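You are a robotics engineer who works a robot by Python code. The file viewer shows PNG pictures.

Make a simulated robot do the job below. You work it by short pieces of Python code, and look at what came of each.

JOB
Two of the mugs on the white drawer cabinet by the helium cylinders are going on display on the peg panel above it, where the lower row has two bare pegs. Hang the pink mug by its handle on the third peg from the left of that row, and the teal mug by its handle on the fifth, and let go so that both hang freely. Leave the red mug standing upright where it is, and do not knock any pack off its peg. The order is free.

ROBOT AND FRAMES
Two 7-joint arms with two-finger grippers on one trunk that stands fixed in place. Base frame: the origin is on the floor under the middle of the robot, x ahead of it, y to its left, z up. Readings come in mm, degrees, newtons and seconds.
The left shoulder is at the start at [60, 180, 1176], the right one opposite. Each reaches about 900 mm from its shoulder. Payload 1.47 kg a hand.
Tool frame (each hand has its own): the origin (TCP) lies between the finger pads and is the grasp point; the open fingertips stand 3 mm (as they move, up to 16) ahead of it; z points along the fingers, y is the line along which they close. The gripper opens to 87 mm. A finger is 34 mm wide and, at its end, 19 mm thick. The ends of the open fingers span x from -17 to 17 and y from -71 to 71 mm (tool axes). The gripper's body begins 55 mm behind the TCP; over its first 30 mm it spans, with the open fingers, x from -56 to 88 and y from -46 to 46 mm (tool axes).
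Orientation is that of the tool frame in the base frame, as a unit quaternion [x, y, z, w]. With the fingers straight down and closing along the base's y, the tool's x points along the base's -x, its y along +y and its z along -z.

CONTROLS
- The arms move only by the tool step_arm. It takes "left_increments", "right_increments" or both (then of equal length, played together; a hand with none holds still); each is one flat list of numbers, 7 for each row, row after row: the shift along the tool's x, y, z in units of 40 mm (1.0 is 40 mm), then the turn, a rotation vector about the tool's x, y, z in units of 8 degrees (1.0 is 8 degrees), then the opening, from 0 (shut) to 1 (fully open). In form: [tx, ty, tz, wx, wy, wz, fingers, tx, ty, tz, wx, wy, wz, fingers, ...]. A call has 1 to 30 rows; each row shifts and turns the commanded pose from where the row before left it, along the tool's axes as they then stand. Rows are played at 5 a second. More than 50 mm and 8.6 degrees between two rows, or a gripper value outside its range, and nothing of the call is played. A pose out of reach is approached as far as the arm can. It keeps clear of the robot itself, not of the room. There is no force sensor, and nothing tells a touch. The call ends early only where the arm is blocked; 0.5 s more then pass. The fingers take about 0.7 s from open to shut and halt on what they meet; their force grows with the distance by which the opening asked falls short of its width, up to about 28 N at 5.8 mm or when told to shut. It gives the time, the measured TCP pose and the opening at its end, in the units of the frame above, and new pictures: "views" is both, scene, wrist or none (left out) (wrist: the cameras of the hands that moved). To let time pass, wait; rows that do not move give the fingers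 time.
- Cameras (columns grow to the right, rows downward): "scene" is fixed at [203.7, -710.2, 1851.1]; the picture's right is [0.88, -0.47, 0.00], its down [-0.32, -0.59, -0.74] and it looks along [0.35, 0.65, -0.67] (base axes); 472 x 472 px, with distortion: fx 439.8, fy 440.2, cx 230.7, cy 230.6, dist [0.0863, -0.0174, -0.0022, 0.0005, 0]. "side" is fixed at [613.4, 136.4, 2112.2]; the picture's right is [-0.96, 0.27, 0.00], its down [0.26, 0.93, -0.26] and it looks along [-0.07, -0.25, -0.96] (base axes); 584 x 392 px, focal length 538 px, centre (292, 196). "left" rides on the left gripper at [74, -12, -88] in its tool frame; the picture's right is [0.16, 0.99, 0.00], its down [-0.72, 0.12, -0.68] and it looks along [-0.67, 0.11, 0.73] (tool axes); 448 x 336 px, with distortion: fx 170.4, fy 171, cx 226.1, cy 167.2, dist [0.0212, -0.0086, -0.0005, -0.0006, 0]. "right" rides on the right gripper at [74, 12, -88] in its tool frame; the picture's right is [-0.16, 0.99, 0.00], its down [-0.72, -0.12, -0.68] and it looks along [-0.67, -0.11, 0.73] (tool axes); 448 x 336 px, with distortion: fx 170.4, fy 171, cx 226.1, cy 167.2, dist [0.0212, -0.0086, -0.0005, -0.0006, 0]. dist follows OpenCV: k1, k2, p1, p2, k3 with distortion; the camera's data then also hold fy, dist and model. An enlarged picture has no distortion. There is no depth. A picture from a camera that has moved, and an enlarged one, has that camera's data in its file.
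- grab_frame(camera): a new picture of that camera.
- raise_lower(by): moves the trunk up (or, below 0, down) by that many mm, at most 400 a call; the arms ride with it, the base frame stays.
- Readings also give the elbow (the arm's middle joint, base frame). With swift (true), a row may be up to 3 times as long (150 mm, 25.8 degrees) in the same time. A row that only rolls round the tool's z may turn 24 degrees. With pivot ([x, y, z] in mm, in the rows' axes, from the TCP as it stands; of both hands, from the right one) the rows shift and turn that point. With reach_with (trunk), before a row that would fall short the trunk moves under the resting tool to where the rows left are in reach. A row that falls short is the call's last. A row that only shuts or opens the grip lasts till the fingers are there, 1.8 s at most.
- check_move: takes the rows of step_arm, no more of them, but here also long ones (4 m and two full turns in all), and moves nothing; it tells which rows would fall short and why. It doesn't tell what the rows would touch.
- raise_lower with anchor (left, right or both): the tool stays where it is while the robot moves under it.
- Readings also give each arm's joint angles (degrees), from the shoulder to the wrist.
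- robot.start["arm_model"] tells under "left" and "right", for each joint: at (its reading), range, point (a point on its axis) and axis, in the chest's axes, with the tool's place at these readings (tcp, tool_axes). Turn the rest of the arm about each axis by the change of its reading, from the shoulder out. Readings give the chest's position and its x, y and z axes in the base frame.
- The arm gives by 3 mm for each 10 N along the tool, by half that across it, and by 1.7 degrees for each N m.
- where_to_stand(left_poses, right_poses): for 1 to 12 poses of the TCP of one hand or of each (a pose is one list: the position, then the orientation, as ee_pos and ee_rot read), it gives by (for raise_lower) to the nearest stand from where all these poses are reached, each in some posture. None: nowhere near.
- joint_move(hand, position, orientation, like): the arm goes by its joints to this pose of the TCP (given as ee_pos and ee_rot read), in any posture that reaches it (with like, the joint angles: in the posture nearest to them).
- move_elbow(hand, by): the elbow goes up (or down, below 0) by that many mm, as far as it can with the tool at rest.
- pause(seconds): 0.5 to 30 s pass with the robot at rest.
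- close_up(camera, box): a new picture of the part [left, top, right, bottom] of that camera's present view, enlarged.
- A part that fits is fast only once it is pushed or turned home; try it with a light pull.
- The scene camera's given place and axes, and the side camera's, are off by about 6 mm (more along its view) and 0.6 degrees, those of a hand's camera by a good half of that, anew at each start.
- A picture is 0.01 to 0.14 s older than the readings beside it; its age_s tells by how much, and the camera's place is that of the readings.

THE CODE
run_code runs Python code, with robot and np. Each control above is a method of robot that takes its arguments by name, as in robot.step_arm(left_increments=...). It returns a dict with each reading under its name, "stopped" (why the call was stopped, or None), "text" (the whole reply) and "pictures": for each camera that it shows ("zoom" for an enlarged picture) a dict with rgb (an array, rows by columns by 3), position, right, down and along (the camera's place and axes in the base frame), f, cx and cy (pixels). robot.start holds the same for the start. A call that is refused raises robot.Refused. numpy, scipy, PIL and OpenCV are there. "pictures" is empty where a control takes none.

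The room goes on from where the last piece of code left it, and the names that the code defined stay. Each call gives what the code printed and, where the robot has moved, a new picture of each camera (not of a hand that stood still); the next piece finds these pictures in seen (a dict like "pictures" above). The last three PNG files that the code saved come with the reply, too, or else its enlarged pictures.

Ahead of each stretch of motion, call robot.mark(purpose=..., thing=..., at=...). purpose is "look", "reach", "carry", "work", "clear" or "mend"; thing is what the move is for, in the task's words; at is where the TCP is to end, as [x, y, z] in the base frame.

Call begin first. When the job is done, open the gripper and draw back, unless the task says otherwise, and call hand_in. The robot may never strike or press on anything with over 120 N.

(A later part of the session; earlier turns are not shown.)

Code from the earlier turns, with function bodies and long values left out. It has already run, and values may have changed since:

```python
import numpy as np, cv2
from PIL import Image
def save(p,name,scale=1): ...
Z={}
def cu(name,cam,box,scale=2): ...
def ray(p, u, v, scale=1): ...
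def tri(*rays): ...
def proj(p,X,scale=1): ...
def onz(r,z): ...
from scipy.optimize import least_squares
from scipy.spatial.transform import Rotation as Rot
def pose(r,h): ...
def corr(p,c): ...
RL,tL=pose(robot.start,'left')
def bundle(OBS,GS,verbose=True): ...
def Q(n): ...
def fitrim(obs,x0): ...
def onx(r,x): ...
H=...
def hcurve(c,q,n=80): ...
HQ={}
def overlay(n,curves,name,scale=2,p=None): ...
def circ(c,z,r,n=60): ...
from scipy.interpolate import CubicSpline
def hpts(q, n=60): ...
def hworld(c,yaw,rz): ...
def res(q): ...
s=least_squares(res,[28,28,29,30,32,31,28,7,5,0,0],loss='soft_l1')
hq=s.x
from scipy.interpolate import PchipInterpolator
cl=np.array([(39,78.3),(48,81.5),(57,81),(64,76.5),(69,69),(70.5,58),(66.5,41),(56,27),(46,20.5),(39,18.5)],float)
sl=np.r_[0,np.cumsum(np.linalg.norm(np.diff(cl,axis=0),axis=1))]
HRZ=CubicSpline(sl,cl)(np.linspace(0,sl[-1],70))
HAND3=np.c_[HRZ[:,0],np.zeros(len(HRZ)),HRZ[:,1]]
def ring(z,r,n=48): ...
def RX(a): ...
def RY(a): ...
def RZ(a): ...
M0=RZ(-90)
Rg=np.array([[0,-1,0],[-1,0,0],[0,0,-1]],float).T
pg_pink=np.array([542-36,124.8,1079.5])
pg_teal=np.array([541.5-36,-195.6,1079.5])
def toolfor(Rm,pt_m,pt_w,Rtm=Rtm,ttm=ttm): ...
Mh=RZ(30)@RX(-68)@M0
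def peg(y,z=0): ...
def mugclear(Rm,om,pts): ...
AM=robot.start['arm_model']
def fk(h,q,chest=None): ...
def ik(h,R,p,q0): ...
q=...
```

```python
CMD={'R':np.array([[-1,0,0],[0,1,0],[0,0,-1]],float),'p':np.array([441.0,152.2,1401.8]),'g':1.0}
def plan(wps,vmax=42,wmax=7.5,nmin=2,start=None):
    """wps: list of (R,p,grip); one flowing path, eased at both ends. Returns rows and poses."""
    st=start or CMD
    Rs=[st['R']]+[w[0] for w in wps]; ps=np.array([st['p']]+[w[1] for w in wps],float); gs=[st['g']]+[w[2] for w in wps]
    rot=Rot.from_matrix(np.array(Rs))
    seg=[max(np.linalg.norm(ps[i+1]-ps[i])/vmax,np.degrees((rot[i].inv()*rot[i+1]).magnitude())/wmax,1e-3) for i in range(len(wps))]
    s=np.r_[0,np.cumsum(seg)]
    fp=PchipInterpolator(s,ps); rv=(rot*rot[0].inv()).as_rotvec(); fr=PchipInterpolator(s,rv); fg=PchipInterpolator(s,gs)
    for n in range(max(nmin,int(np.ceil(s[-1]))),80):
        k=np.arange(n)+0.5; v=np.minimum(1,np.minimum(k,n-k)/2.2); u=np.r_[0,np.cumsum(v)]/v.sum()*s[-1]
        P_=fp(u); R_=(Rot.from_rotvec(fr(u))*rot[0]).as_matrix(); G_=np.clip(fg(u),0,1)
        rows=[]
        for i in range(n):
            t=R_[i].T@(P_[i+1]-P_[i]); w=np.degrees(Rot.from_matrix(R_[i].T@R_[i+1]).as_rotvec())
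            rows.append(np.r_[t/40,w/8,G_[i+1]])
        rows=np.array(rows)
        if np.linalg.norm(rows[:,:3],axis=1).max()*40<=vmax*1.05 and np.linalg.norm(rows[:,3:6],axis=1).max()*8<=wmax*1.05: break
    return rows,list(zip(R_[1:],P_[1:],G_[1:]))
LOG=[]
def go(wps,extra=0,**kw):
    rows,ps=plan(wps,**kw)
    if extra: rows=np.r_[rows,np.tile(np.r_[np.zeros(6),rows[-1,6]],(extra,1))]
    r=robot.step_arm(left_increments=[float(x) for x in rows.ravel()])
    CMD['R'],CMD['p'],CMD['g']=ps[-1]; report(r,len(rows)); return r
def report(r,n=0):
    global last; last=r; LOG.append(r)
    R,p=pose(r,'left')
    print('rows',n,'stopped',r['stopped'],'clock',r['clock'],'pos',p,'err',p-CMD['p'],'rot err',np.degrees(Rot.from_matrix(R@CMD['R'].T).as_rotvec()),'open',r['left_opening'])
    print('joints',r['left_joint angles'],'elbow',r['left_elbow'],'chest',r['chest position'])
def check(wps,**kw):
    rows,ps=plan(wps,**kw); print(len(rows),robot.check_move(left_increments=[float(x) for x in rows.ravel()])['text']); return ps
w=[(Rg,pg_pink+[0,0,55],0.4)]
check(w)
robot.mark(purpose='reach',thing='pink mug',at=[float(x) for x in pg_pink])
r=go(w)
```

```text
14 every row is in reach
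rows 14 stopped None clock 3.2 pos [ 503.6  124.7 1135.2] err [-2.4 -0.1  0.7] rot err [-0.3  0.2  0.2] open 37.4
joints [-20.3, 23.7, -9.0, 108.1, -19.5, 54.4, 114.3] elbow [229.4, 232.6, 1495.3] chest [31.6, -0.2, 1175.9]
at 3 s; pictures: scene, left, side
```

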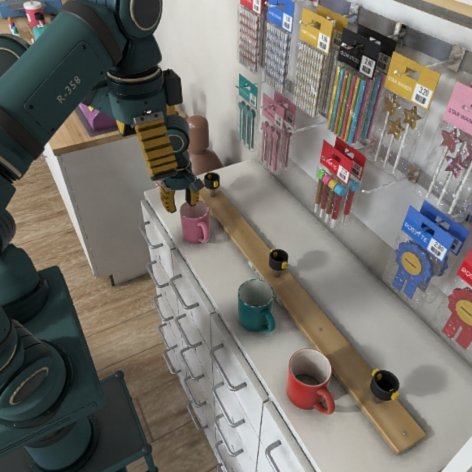

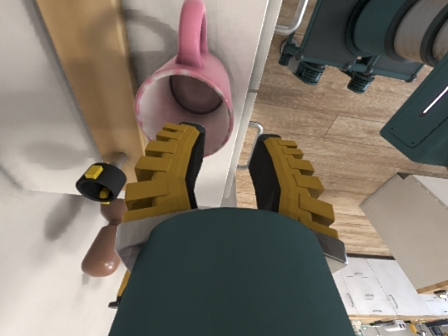

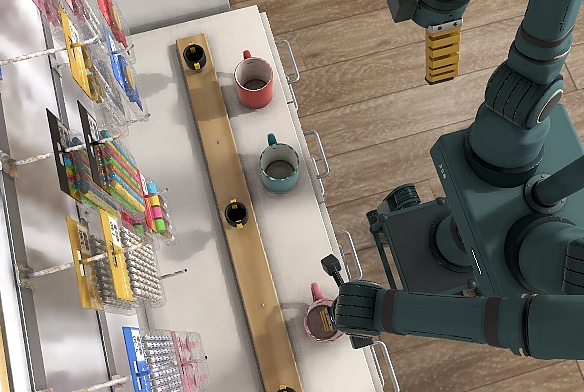

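```python
cu('l_h1','left',[120,0,330,158]); cu('s_h1','scene',[145,165,230,250]); cu('d_h1','side',[290,250,400,360])
p=Z['l_h1']; R,t=pose(last,'left')
print('cam in tool',R.T@(p['position']-t), R.T@np.stack([p['right'],p['down'],p['along']],1)*100)
print('cam in cmd tool',CMD['R'].T@(p['position']-CMD['p']))
print('start cam in tool',RL.T@(Z['l_a']['position']-tL))
def mugcurves(Rm,om): return [c@Rm.T+om for c in (HAND3,ring(94.5,40),ring(94.5,36.2),ring(3,38))]
def toolcurves(R,t,g):
    xs=np.linspace(-17,17,12)
    return [np.c_[xs,np.full(12,s*g),np.full(12,z)]@R.T+t for s in (-1,1) for z in (14,)]
om=np.array([542,124.8,1000.])
for n in ('l_h1','s_h1','d_h1'):
    overlay(n,mugcurves(M0,om)+toolcurves(CMD['R'],CMD['p'],23),'o_'+n+'.png')
```

```text
l_h1 2.14 times; it has an f, cx and cy of its own 365.1 226.1 352.1 (333, 448, 3)
s_h1 5.57 times; it has an f, cx and cy of its own 2451.4 476.0 364.0 (472, 472, 3)
d_h1 3.56 times; it has an f, cx and cy of its own 1915.5 103.1 -192.4 (392, 584, 3)
cam in tool [ 73.1 -11.6 -86.7] [[ 15.8 -72.1 -67.4]
 [ 98.7  11.7  10.7]
 [  0.2 -68.3  73.1]]
cam in cmd tool [ 72.7  -9.7 -87.8]
start cam in tool [ 77.7 -10.9 -89.4]
at 3 s; pictures: o_l_h1.png, o_s_h1.png, o_d_h1.png
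```

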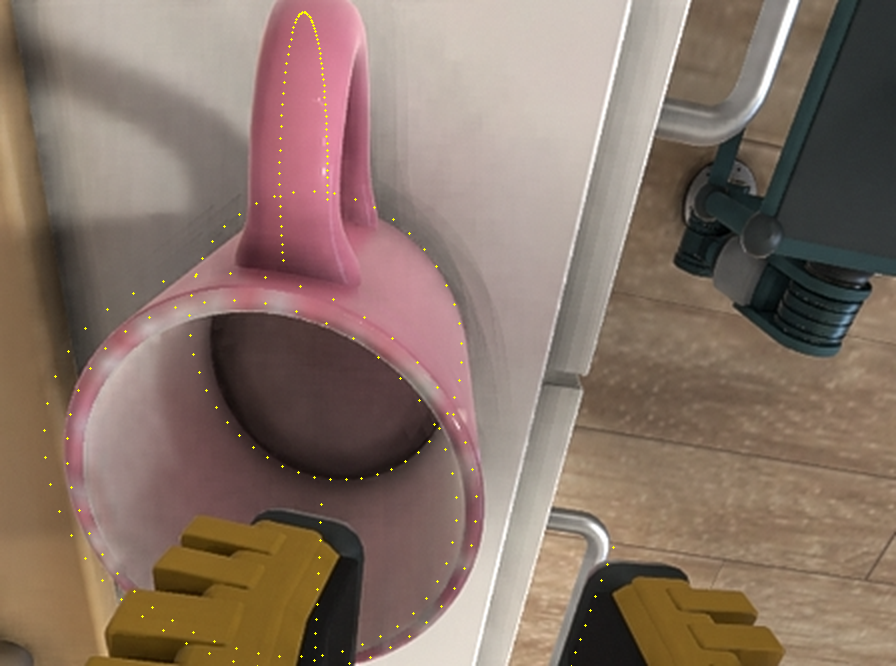

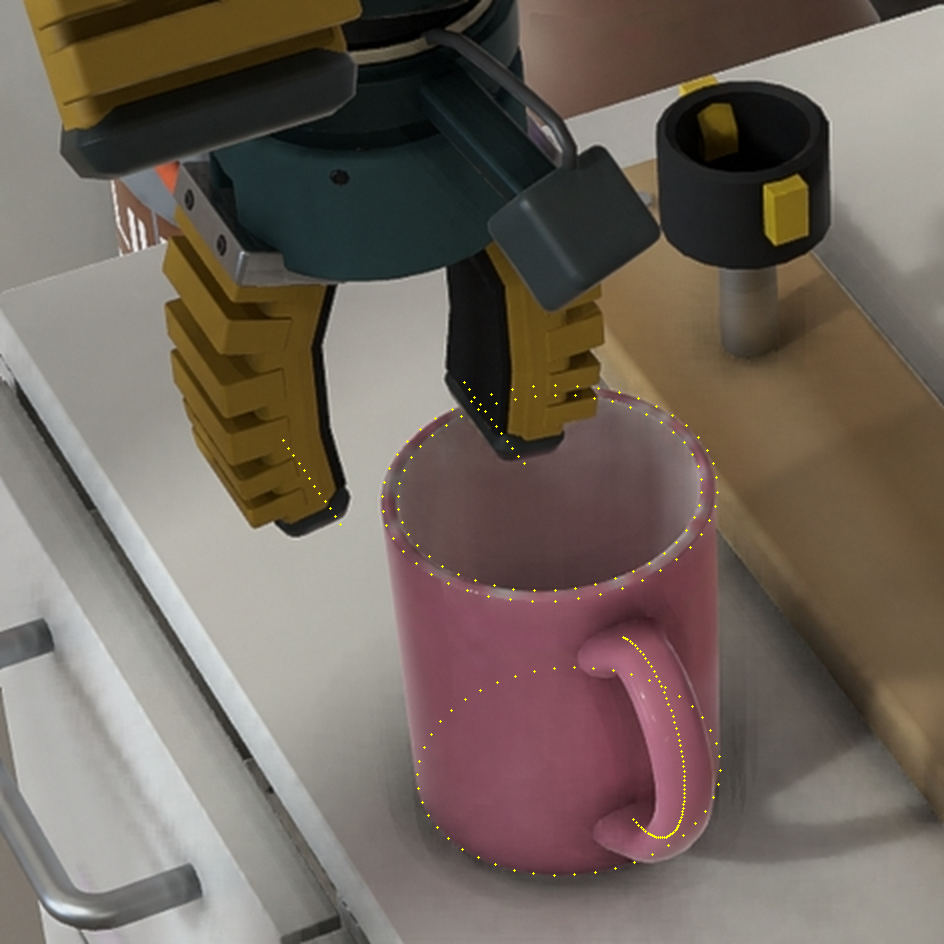

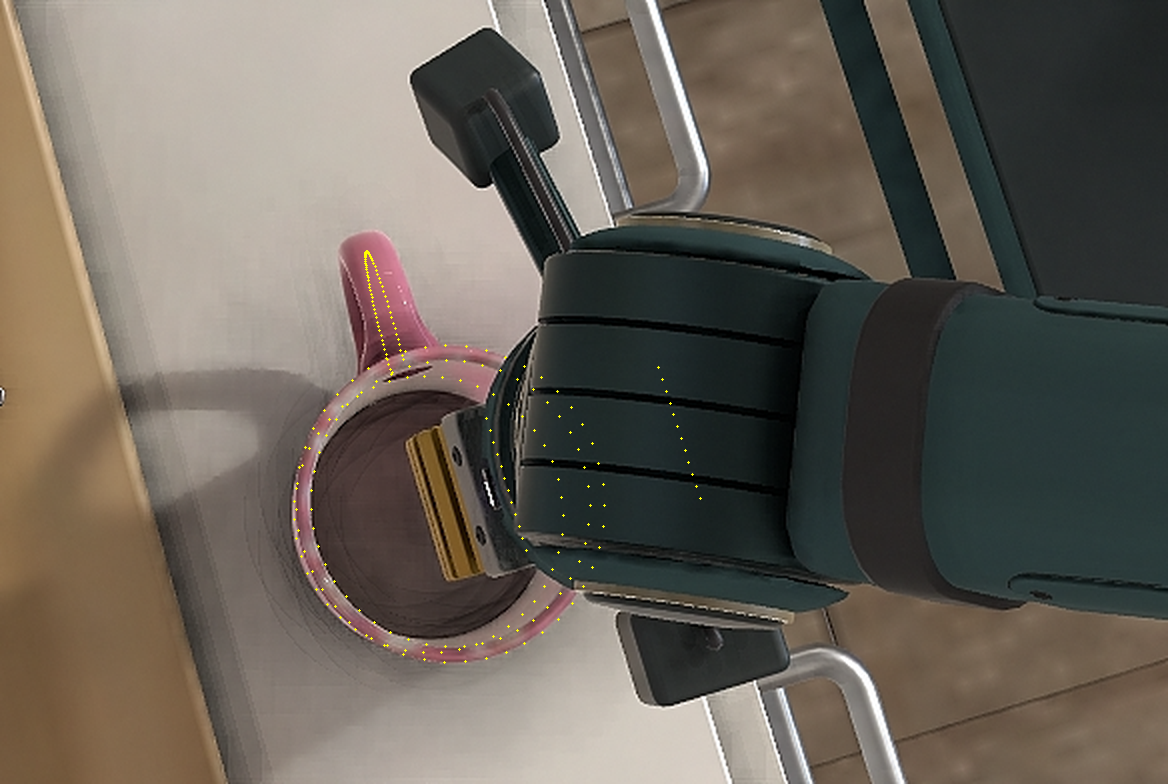

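```python
def ony(r,y):
    o,d=r; return o+d*(y-o[1])/d[1]
for u,v in [(336,286),(323,345),(333,420),(343,480),(349,500),(340,520),(295,535),(505,290),(505,430),(497,448),(510,460),(560,445)]:
    X=ony(ray(Q('s_h1'),u,v,2),107.8); print((u,v),Rg.T@(X-np.array([504,124.8,1135])))
print(fk('left',last['left_joint angles'],last['chest position'])[1])
cu('s_h2','scene',[150,165,210,225])
```

```text
(336, 286) [ 17.   16.1 -52.3]
(323, 345) [ 17.   20.6 -37.4]
(333, 420) [ 17.   20.1 -15.8]
(343, 480) [17.  19.3  2.1]
(349, 500) [17.  18.4  8.4]
(340, 520) [17.  21.  13.3]
(295, 535) [17.  32.1 13.4]
(505, 290) [ 17.  -23.6 -36.7]
(505, 430) [ 17. -21.   3.]
(497, 448) [ 17.  -18.7   7.5]
(510, 460) [ 17.  -21.7  12.2]
(560, 445) [ 17.  -34.4  12.7]
[ 505.2  124.8 1135.3]
s_h2 7.89 times; it has an f, cx and cy of its own 3469.0 634.7 515.5 (472, 472, 3)
at 3 s; pictures: s_h2.png
```

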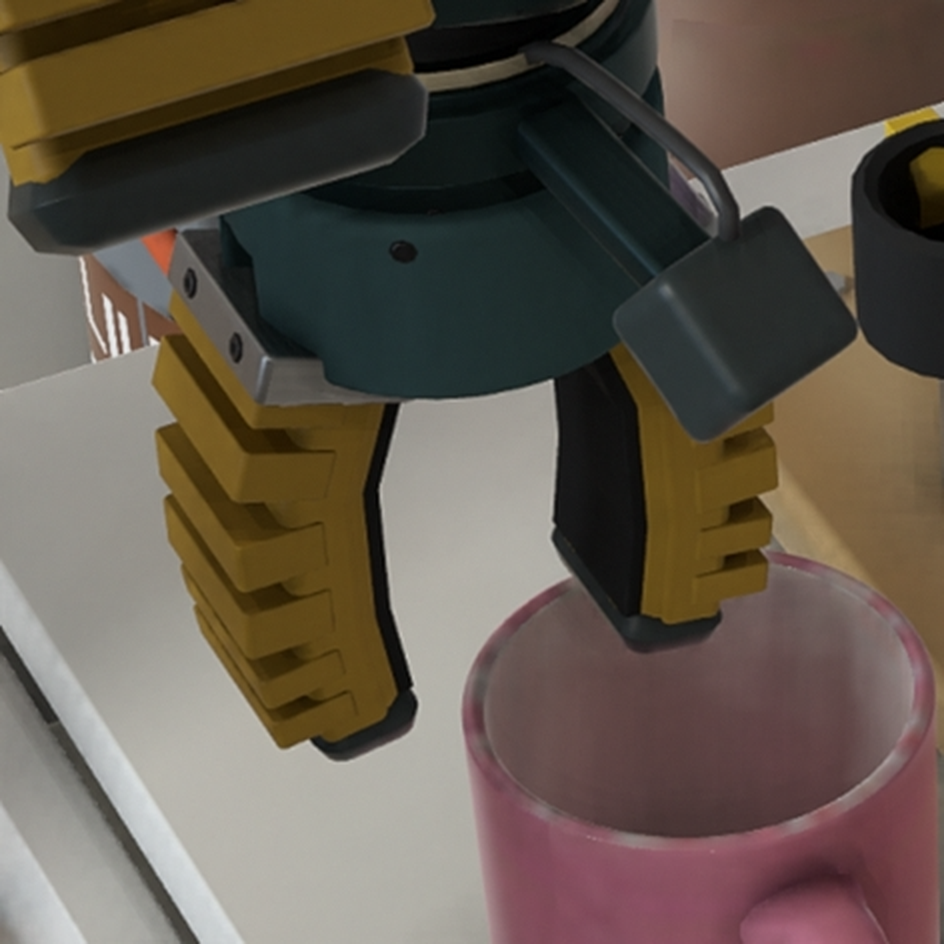

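```python
def grip(g,n=1):
    r=robot.step_arm(left_increments=[0,0,0,0,0,0,float(g)]*n); CMD['g']=g; report(r,n); return r
pg_pink=np.array([507,124.8,1072.0])
robot.mark(purpose='reach',thing='pink mug',at=[float(x) for x in pg_pink])
rows,ps=plan([(Rg,pg_pink,0.4)],vmax=25)
rows=np.r_[rows,[[0,0,0,0,0,0,0.4]],[[0,0,0,0,0,0,0.0]]]
r=robot.step_arm(left_increments=[float(x) for x in rows.ravel()])
CMD.update(R=Rg,p=pg_pink,g=0.0); report(r,len(rows))
cu('l_g1','left',[60,0,340,210]); cu('s_g1','scene',[150,170,230,250])
for n in ('l_g1','s_g1'):
    overlay(n,mugcurves(M0,om),'o_'+n+'.png')
```

```text
rows 6 stopped None clock 5.3 pos [ 504.   124.6 1073.2] err [-3.  -0.2  1.2] rot err [-0.1 -0.1  0.2] open 0.1
joints [-18.7, 29.3, -10.4, 111.3, -20.7, 45.1, 114.9] elbow [261.2, 224.8, 1476.6] chest [31.4, -0.2, 1176.0]
l_g1 1.61 times; it has an f, cx and cy of its own 273.8 264.8 264.2 (333, 448, 3)
s_g1 5.92 times; it has an f, cx and cy of its own 2602.6 476.2 357.3 (472, 472, 3)
at 5 s; pictures: scene, left, side, s_g1.png, o_l_g1.png, o_s_g1.png
```

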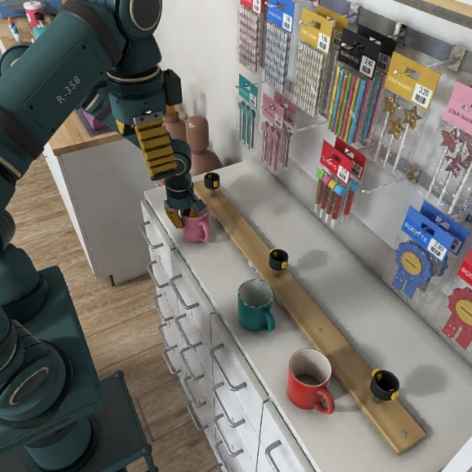

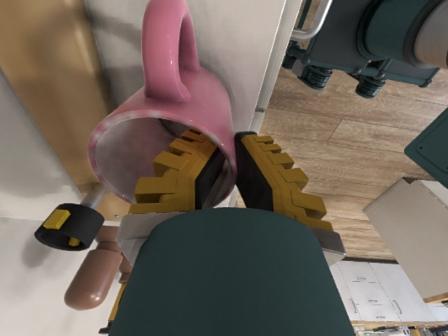

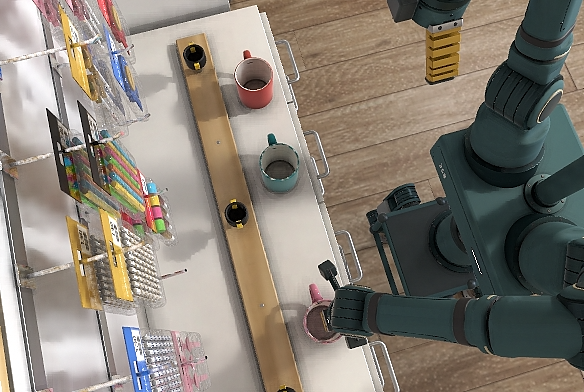

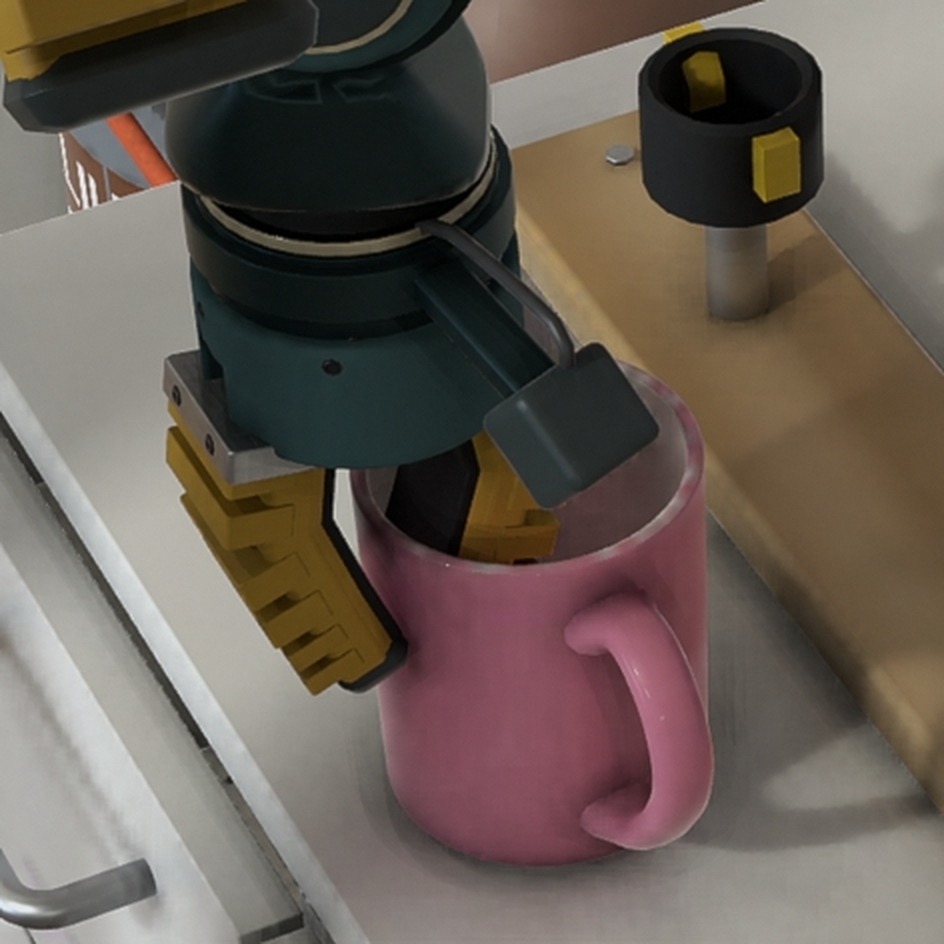

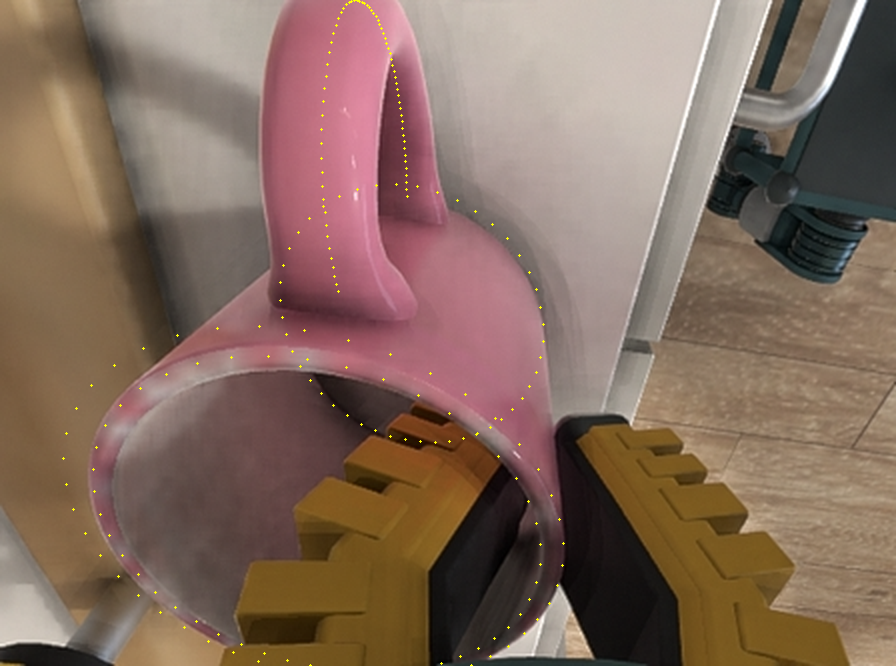

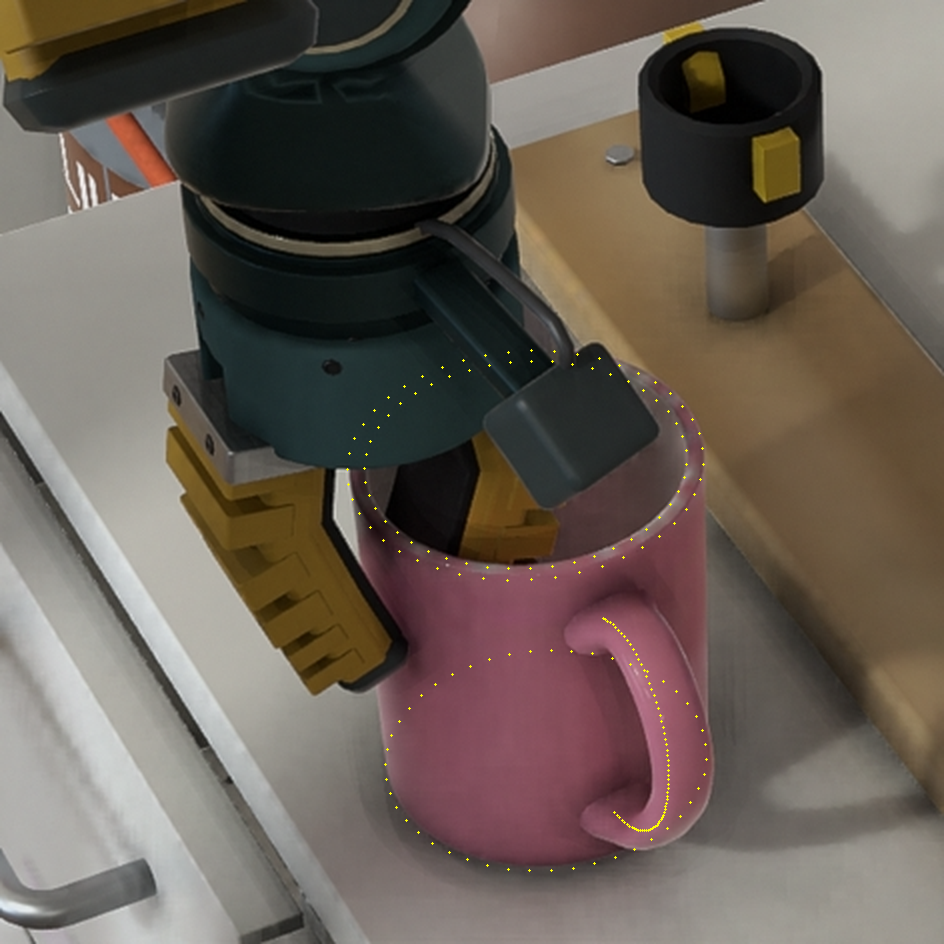

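```python
robot.mark(purpose='carry',thing='pink mug',at=[716,17,1278])
r=go([(Rg,pg_pink+[0,0,35],0.0)],vmax=20)
cu('l_g2','left',[60,0,340,210]); cu('s_g2','scene',[150,160,230,240])
```

```text
rows 2 stopped None clock 6.2 pos [ 504.7  125.2 1108.7] err [-2.3  0.4  1.7] rot err [-0.2 -0.1  0.2] open 68.2
joints [-19.9, 26.0, -10.0, 109.7, -19.8, 50.2, 114.3] elbow [245.3, 229.8, 1488.7] chest [31.6, -0.1, 1175.9]
l_g2 1.61 times; it has an f, cx and cy of its own 273.8 264.8 264.2 (333, 448, 3)
s_g2 5.92 times; it has an f, cx and cy of its own 2602.6 476.2 416.1 (472, 472, 3)
at 7 s; pictures: scene, left, side, l_g2.png, s_g2.png
```

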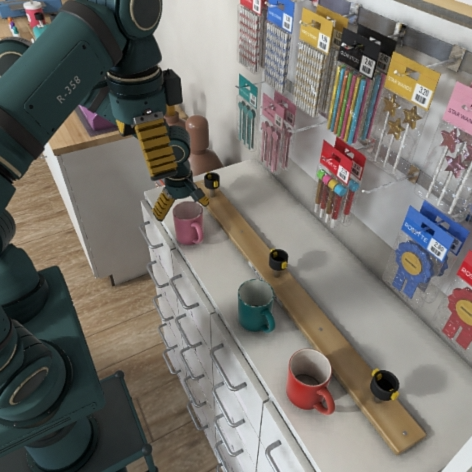

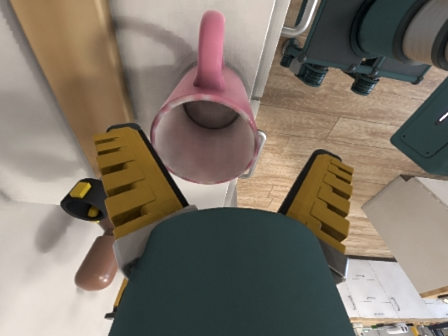

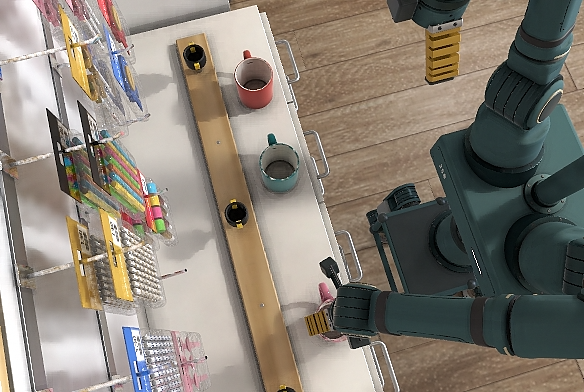

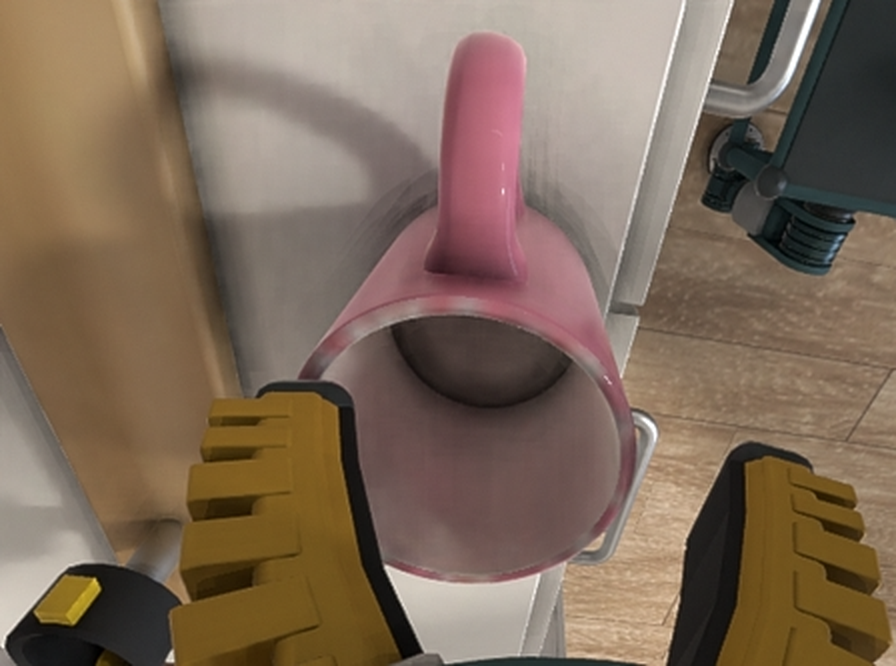

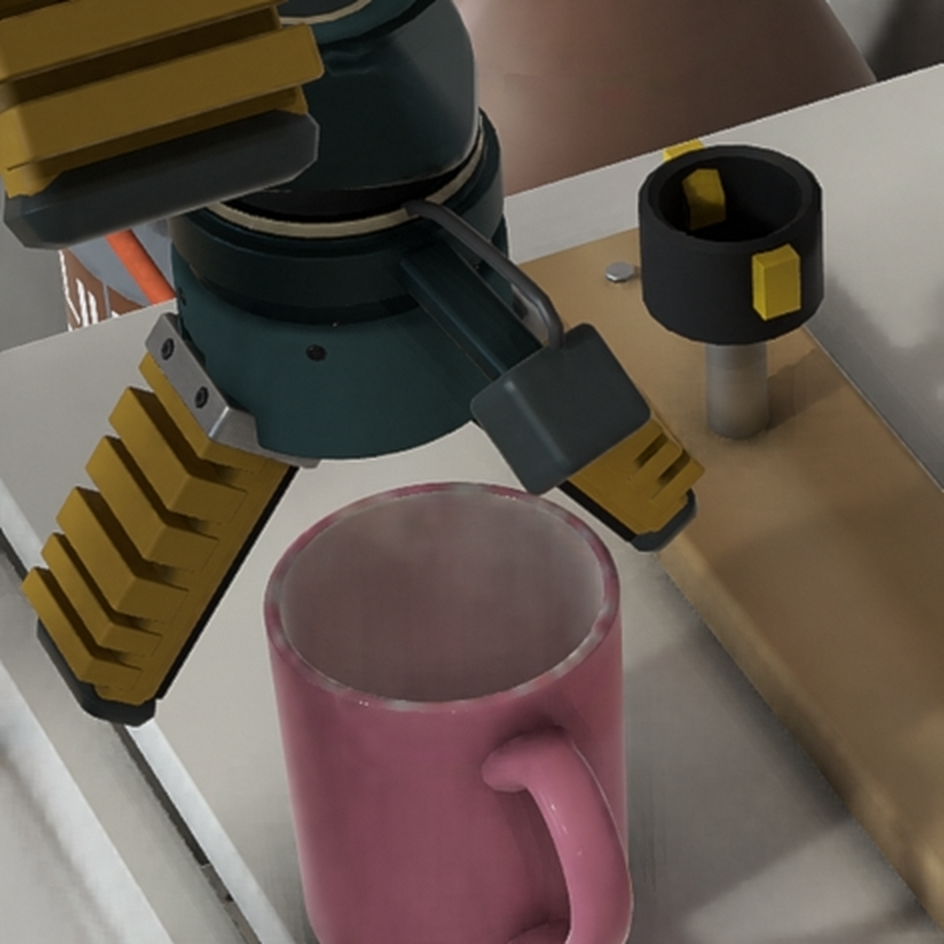

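```python
print(LOG[-2]['text']); print(LOG[-1]['text'])
rows,_=plan([(Rg,pg_pink+[0,0,35],0.0)],vmax=20,start={'R':Rg,'p':pg_pink,'g':0.0})
print(rows.tolist()); print(CMD)
g=robot.grab_frame(camera='left'); print(g['text'], g.keys())
save(g['pictures']['left'],'now.png',2)
```

```text
clock: 5.3
left_ee_pos: [504.0, 124.6, 1073.2]
left_ee_rot: [0.708, -0.706, 0.001, 0.0]
left_opening: 0.1
left_joint angles: [-18.7, 29.3, -10.4, 111.3, -20.7, 45.1, 114.9]
left_elbow: [261.2, 224.8, 1476.6]
right_ee_pos: [349.5, -179.1, 1502.3]
right_ee_rot: [0.0, 1.0, -0.001, 0.0]
right_opening: 86.9
right_joint angles: [-26.0, -1.8, 5.4, 76.8, -18.6, 114.6, 25.1]
right_elbow: [82.4, -290.8, 1522.3]
left joints allow a turn about the tool's z of: [320.0, -130.0]
trunk travel left (down, up): [-175.0, 55.0]
chest position: [31.4, -0.2, 1176.0]
chest axes: [[1.0, 0.0, 0.0001], [0.0, 1.0, 0.0001], [-0.0001, -0.0001, 1.0]]
clock: 6.2
left_ee_pos: [504.7, 125.2, 1108.7]
left_ee_rot: [0.708, -0.706, 0.002, 0.001]
left_opening: 68.2
left_joint angles: [-19.9, 26.0, -10.0, 109.7, -19.8, 50.2, 114.3]
left_elbow: [245.3, 229.8, 1488.7]
right_ee_pos: [349.7, -179.0, 1502.3]
right_ee_rot: [0.0, 1.0, -0.001, 0.0]
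right_opening: 86.9
right_joint angles: [-26.0, -1.8, 5.4, 76.8, -18.6, 114.6, 25.1]
right_elbow: [82.4, -290.8, 1522.3]
left joints allow a turn about the tool's z of: [320.0, -130.0]
trunk travel left (down, up): [-175.0, 55.0]
chest position: [31.6, -0.1, 1175.9]
chest axes: [[1.0, 0.0, -0.0001], [0.0, 1.0, 0.0], [0.0001, 0.0, 1.0]]
[[0.0, 0.0, -0.4375000000000001, 0.0, 0.0, 0.0, 0.0], [0.0, 0.0, -0.4375000000000001, 0.0, 0.0, 0.0, 0.0]]
{'R': array([[ 0., -1.,  0.],
       [-1.,  0., -0.],
       [ 0.,  0., -1.]]), 'p': array([ 507. ,  124.8, 1107. ]), 'g': np.float64(0.0)}
taken dict_keys(['stopped', 'text', 'taken', 'pictures'])
at 7 s; pictures: now.png
```

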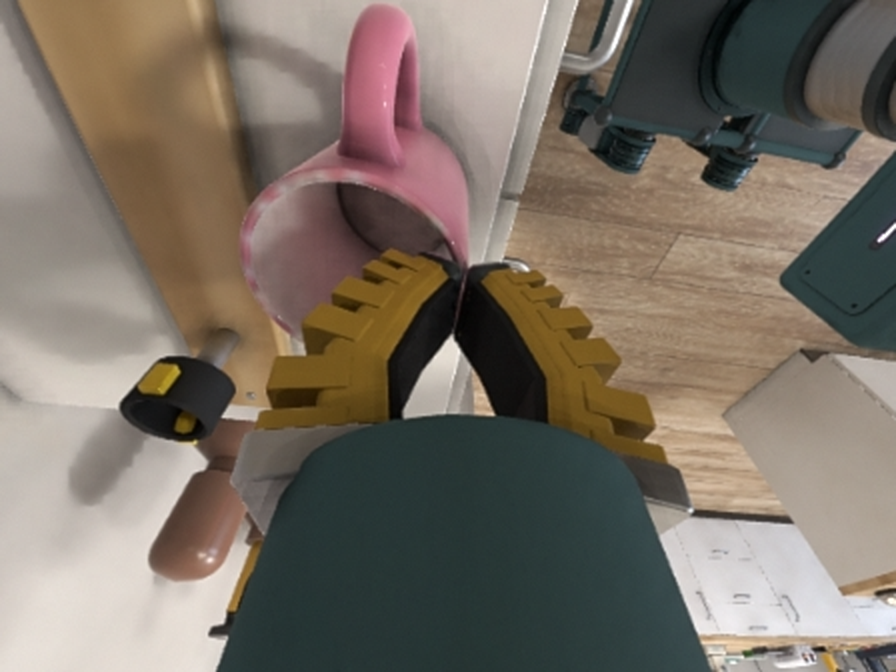

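```python
cu('l_g3','left',[60,0,340,210]); cu('s_g3','scene',[150,170,230,250]); cu('d_g3','side',[290,250,400,360])
for n in ('l_g3','s_g3','d_g3'):
    overlay(n,mugcurves(M0,om),'o_'+n+'.png')
```

```text
l_g3 1.61 times; it has an f, cx and cy of its own 273.8 264.8 264.2 (333, 448, 3)
s_g3 5.92 times; it has an f, cx and cy of its own 2602.6 476.2 357.3 (472, 472, 3)
d_g3 3.56 times; it has an f, cx and cy of its own 1915.5 103.1 -192.4 (392, 584, 3)
at 7 s; pictures: o_l_g3.png, o_s_g3.png, o_d_g3.png
```

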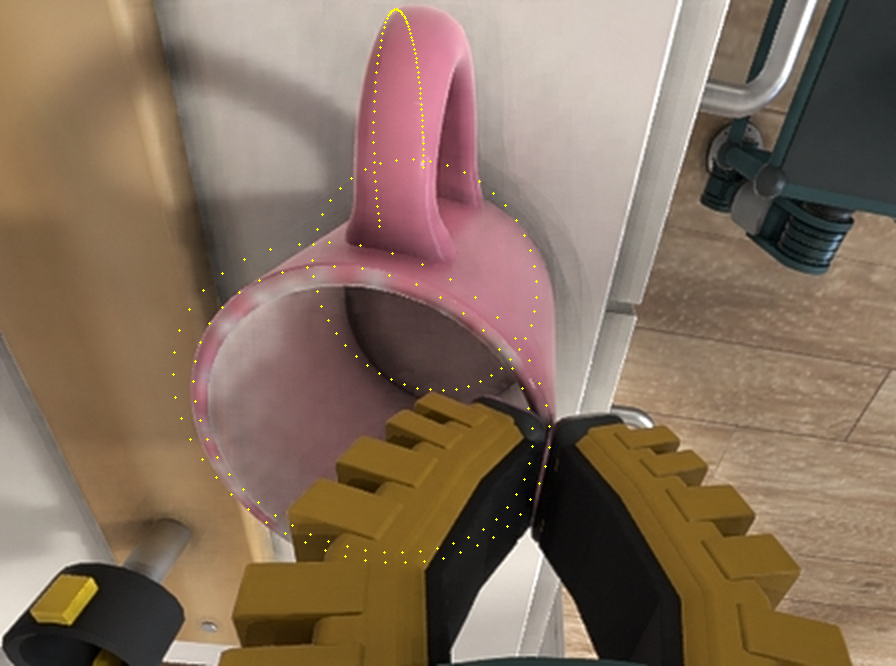

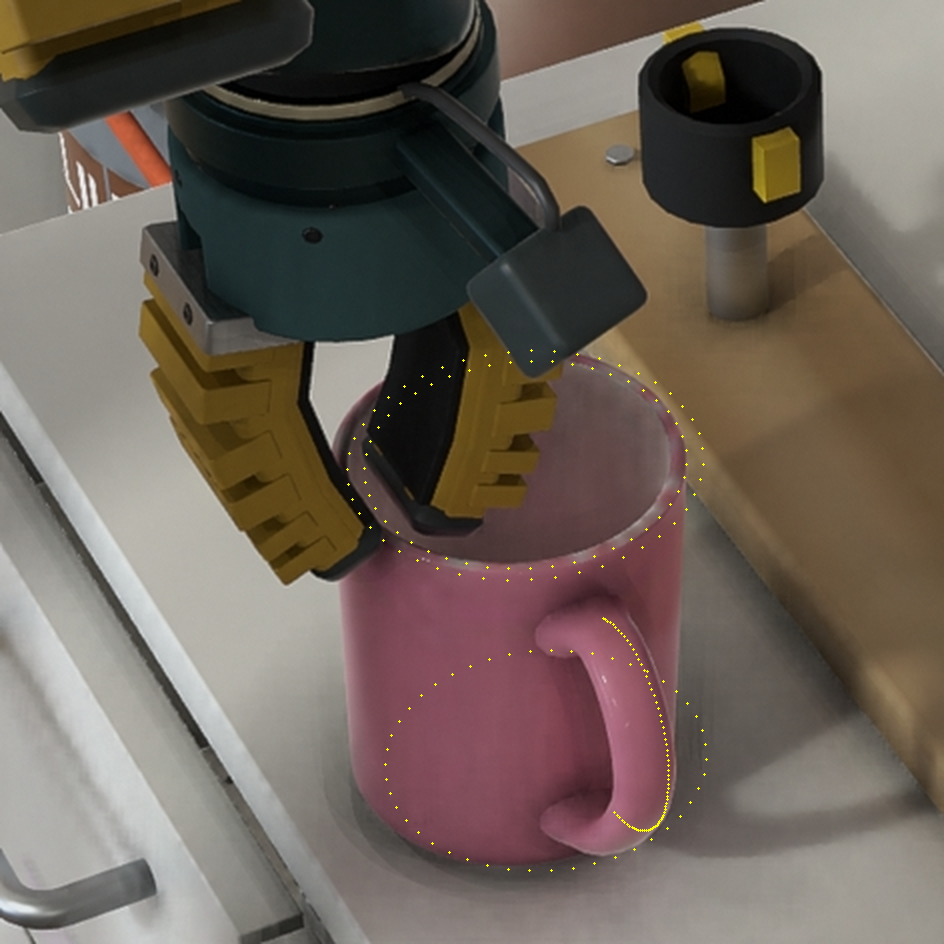

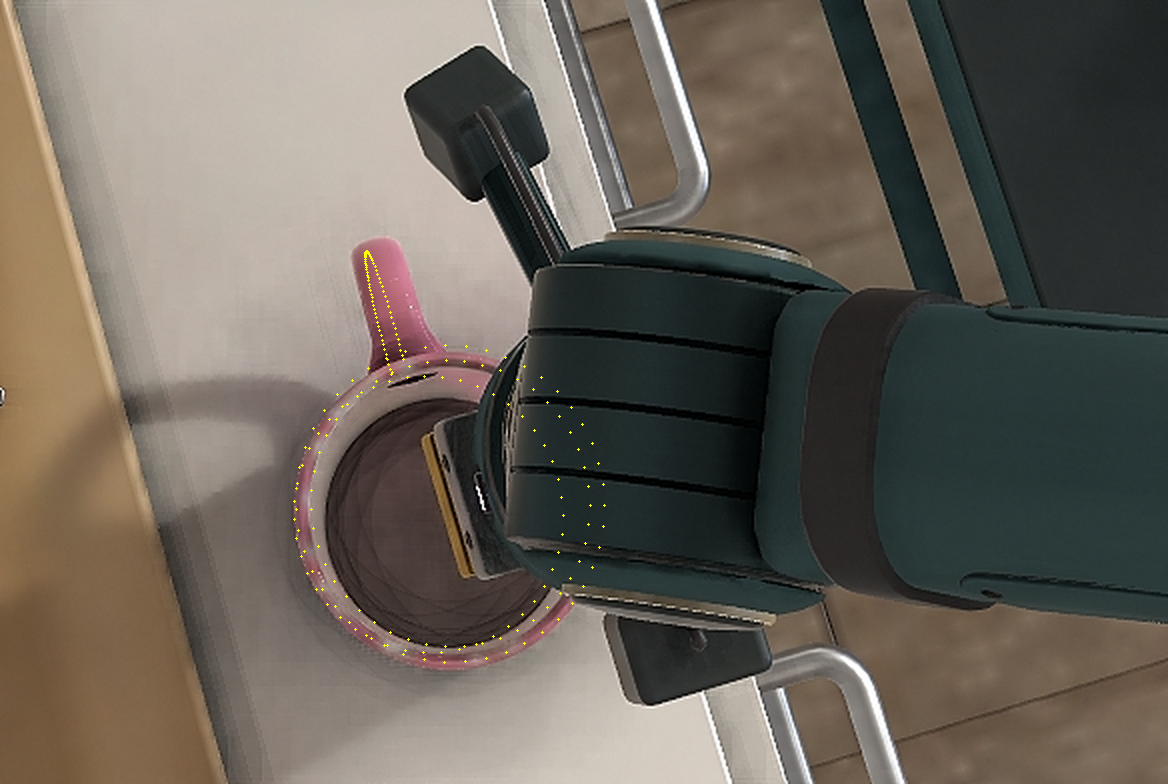

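```python
robot.mark(purpose='mend',thing='pink mug',at=[503,127,1069])
r=grip(0.4)
cu('l_g4','left',[60,0,340,210]); cu('s_g4','scene',[150,170,230,250]); cu('d_g4','side',[290,270,380,360])
```

```text
rows 1 stopped None clock 7.8 pos [ 504.7  125.3 1108.2] err [-2.3  0.5  1.2] rot err [-0.1 -0.1  0.2] open 36.3
joints [-19.9, 26.1, -10.0, 109.6, -19.7, 50.2, 114.3] elbow [242.9, 229.7, 1487.2] chest [31.4, -0.1, 1175.9]
l_g4 1.61 times; it has an f, cx and cy of its own 273.8 264.8 264.2 (333, 448, 3)
s_g4 5.92 times; it has an f, cx and cy of its own 2602.6 476.2 357.3 (472, 472, 3)
d_g4 4.36 times; it has an f, cx and cy of its own 2341.1 104.7 -322.3 (392, 584, 3)
at 8 s; pictures: scene, left, side, l_g4.png, s_g4.png, d_g4.png
```

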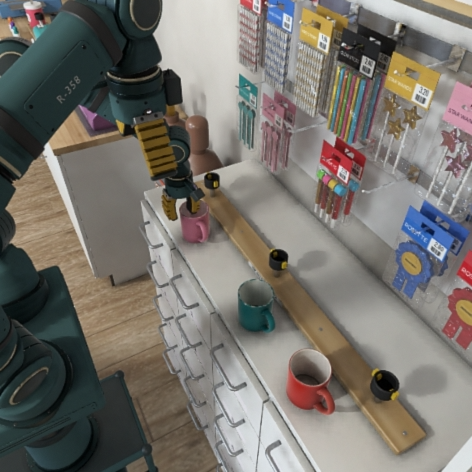

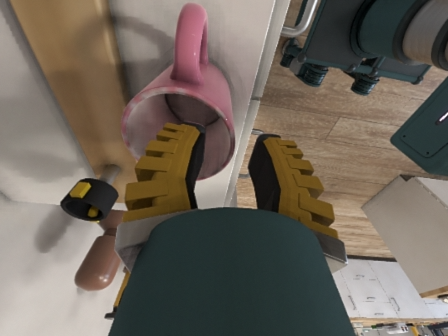

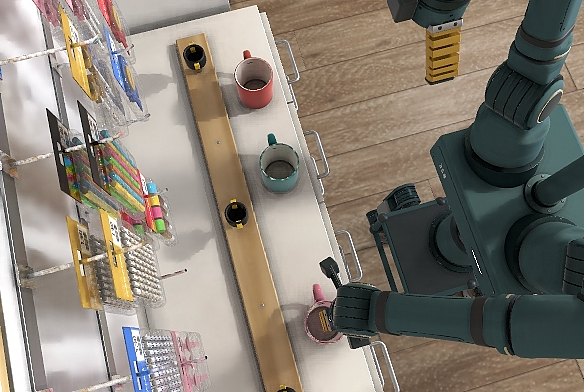

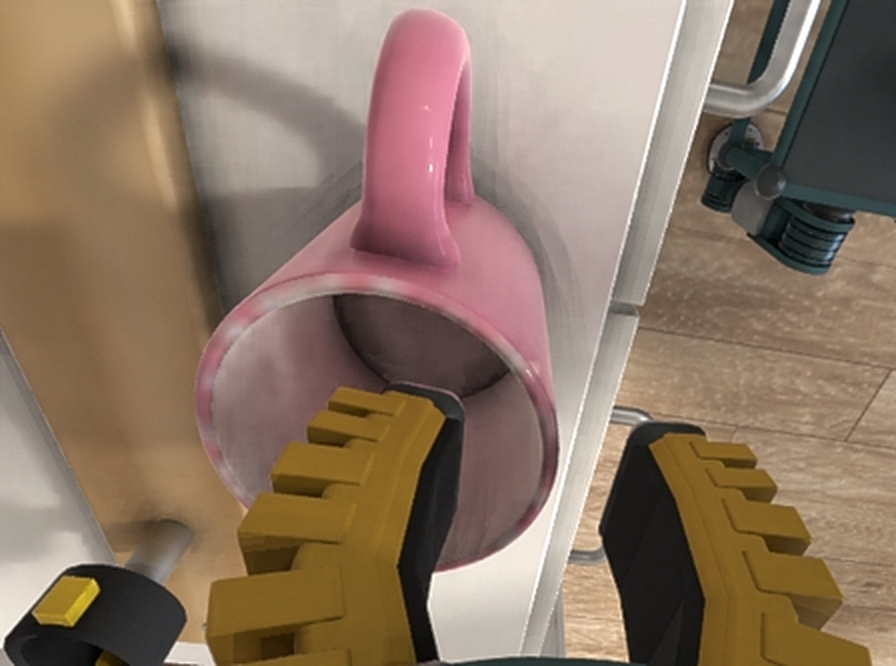

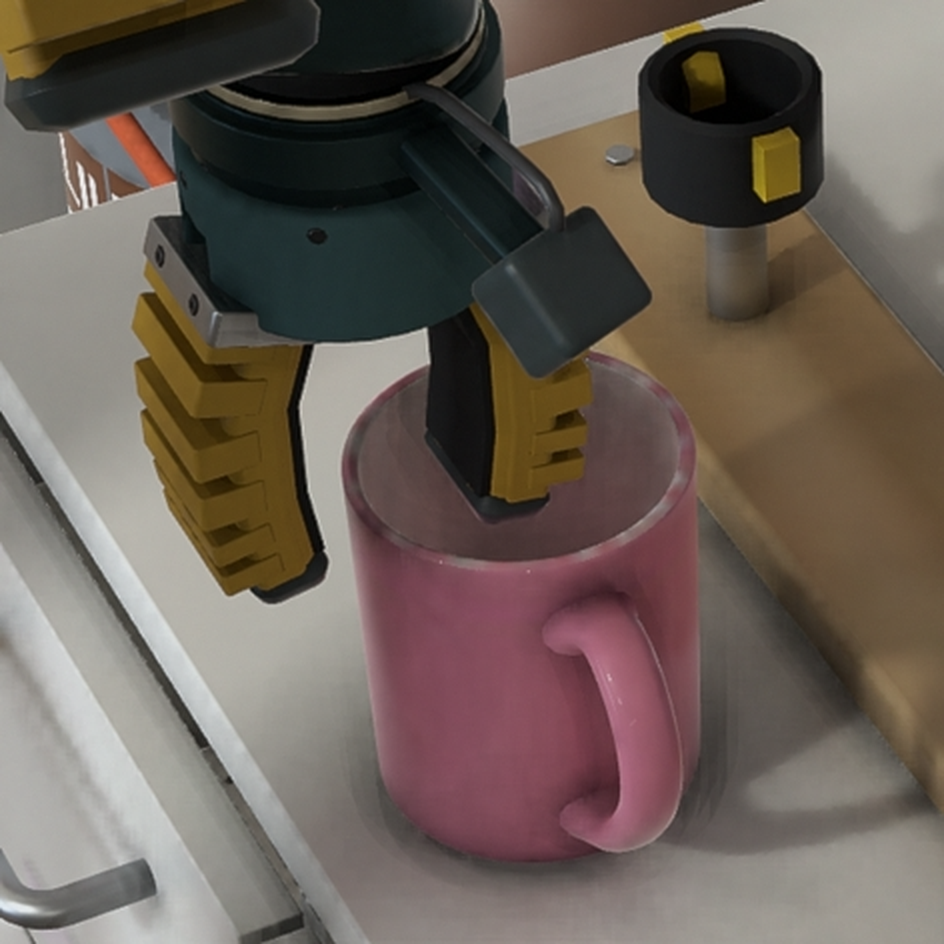

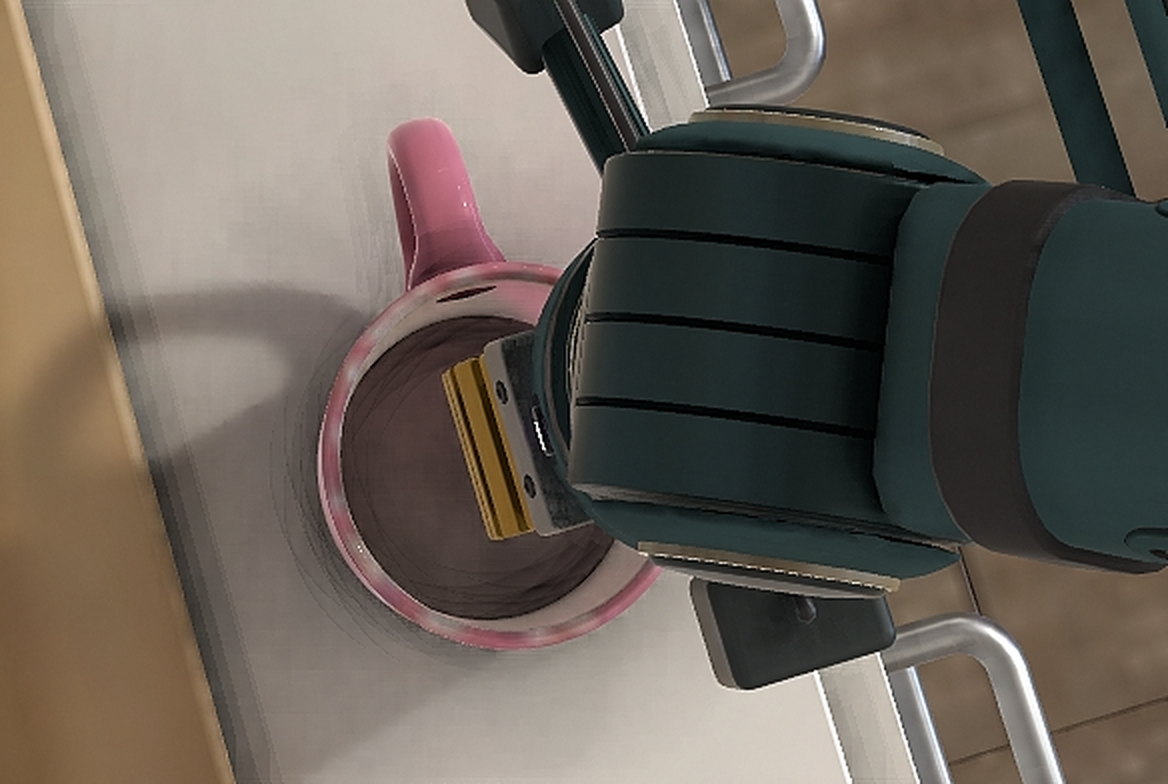

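```python
print(fitrim({'s_g4':[(358,460),(680,455),(520,561)],'d_g4':[(341,455),(510,628),(480,281)]},[540,127,1094,36]))
pg_pink=np.array([507,125.3,1067.5])
robot.mark(purpose='mend',thing='pink mug',at=[float(x) for x in pg_pink])
rows,ps=plan([(Rg,pg_pink,0.4)],vmax=20)
rows=np.r_[rows,[[0,0,0,0,0,0,0.4]],[[0,0,0,0,0,0,0.0]]]
r=robot.step_arm(left_increments=[float(x) for x in rows.ravel()])
CMD.update(R=Rg,p=pg_pink,g=0.0); report(r,len(rows))
cu('l_g5','left',[60,0,340,210]); cu('s_g5','scene',[150,170,230,250])
```

```text
(array([ 541.8,  127.5, 1094.6,   36.2]), array([ 0.1,  0. ,  0. ,  0.1, -0.1, -0.1]))
rows 4 stopped None clock 9.5 pos [ 503.6  126.2 1068.9] err [-3.4  0.9  1.4] rot err [-0.2 -0.1  0. ] open 0.0
joints [-18.9, 29.6, -10.9, 111.7, -20.4, 44.3, 114.6] elbow [263.7, 224.4, 1475.5] chest [31.3, -0.1, 1176.0]
l_g5 1.61 times; it has an f, cx and cy of its own 273.8 264.8 264.2 (333, 448, 3)
s_g5 5.92 times; it has an f, cx and cy of its own 2602.6 476.2 357.3 (472, 472, 3)
at 10 s; pictures: scene, left, side, l_g5.png, s_g5.png
```

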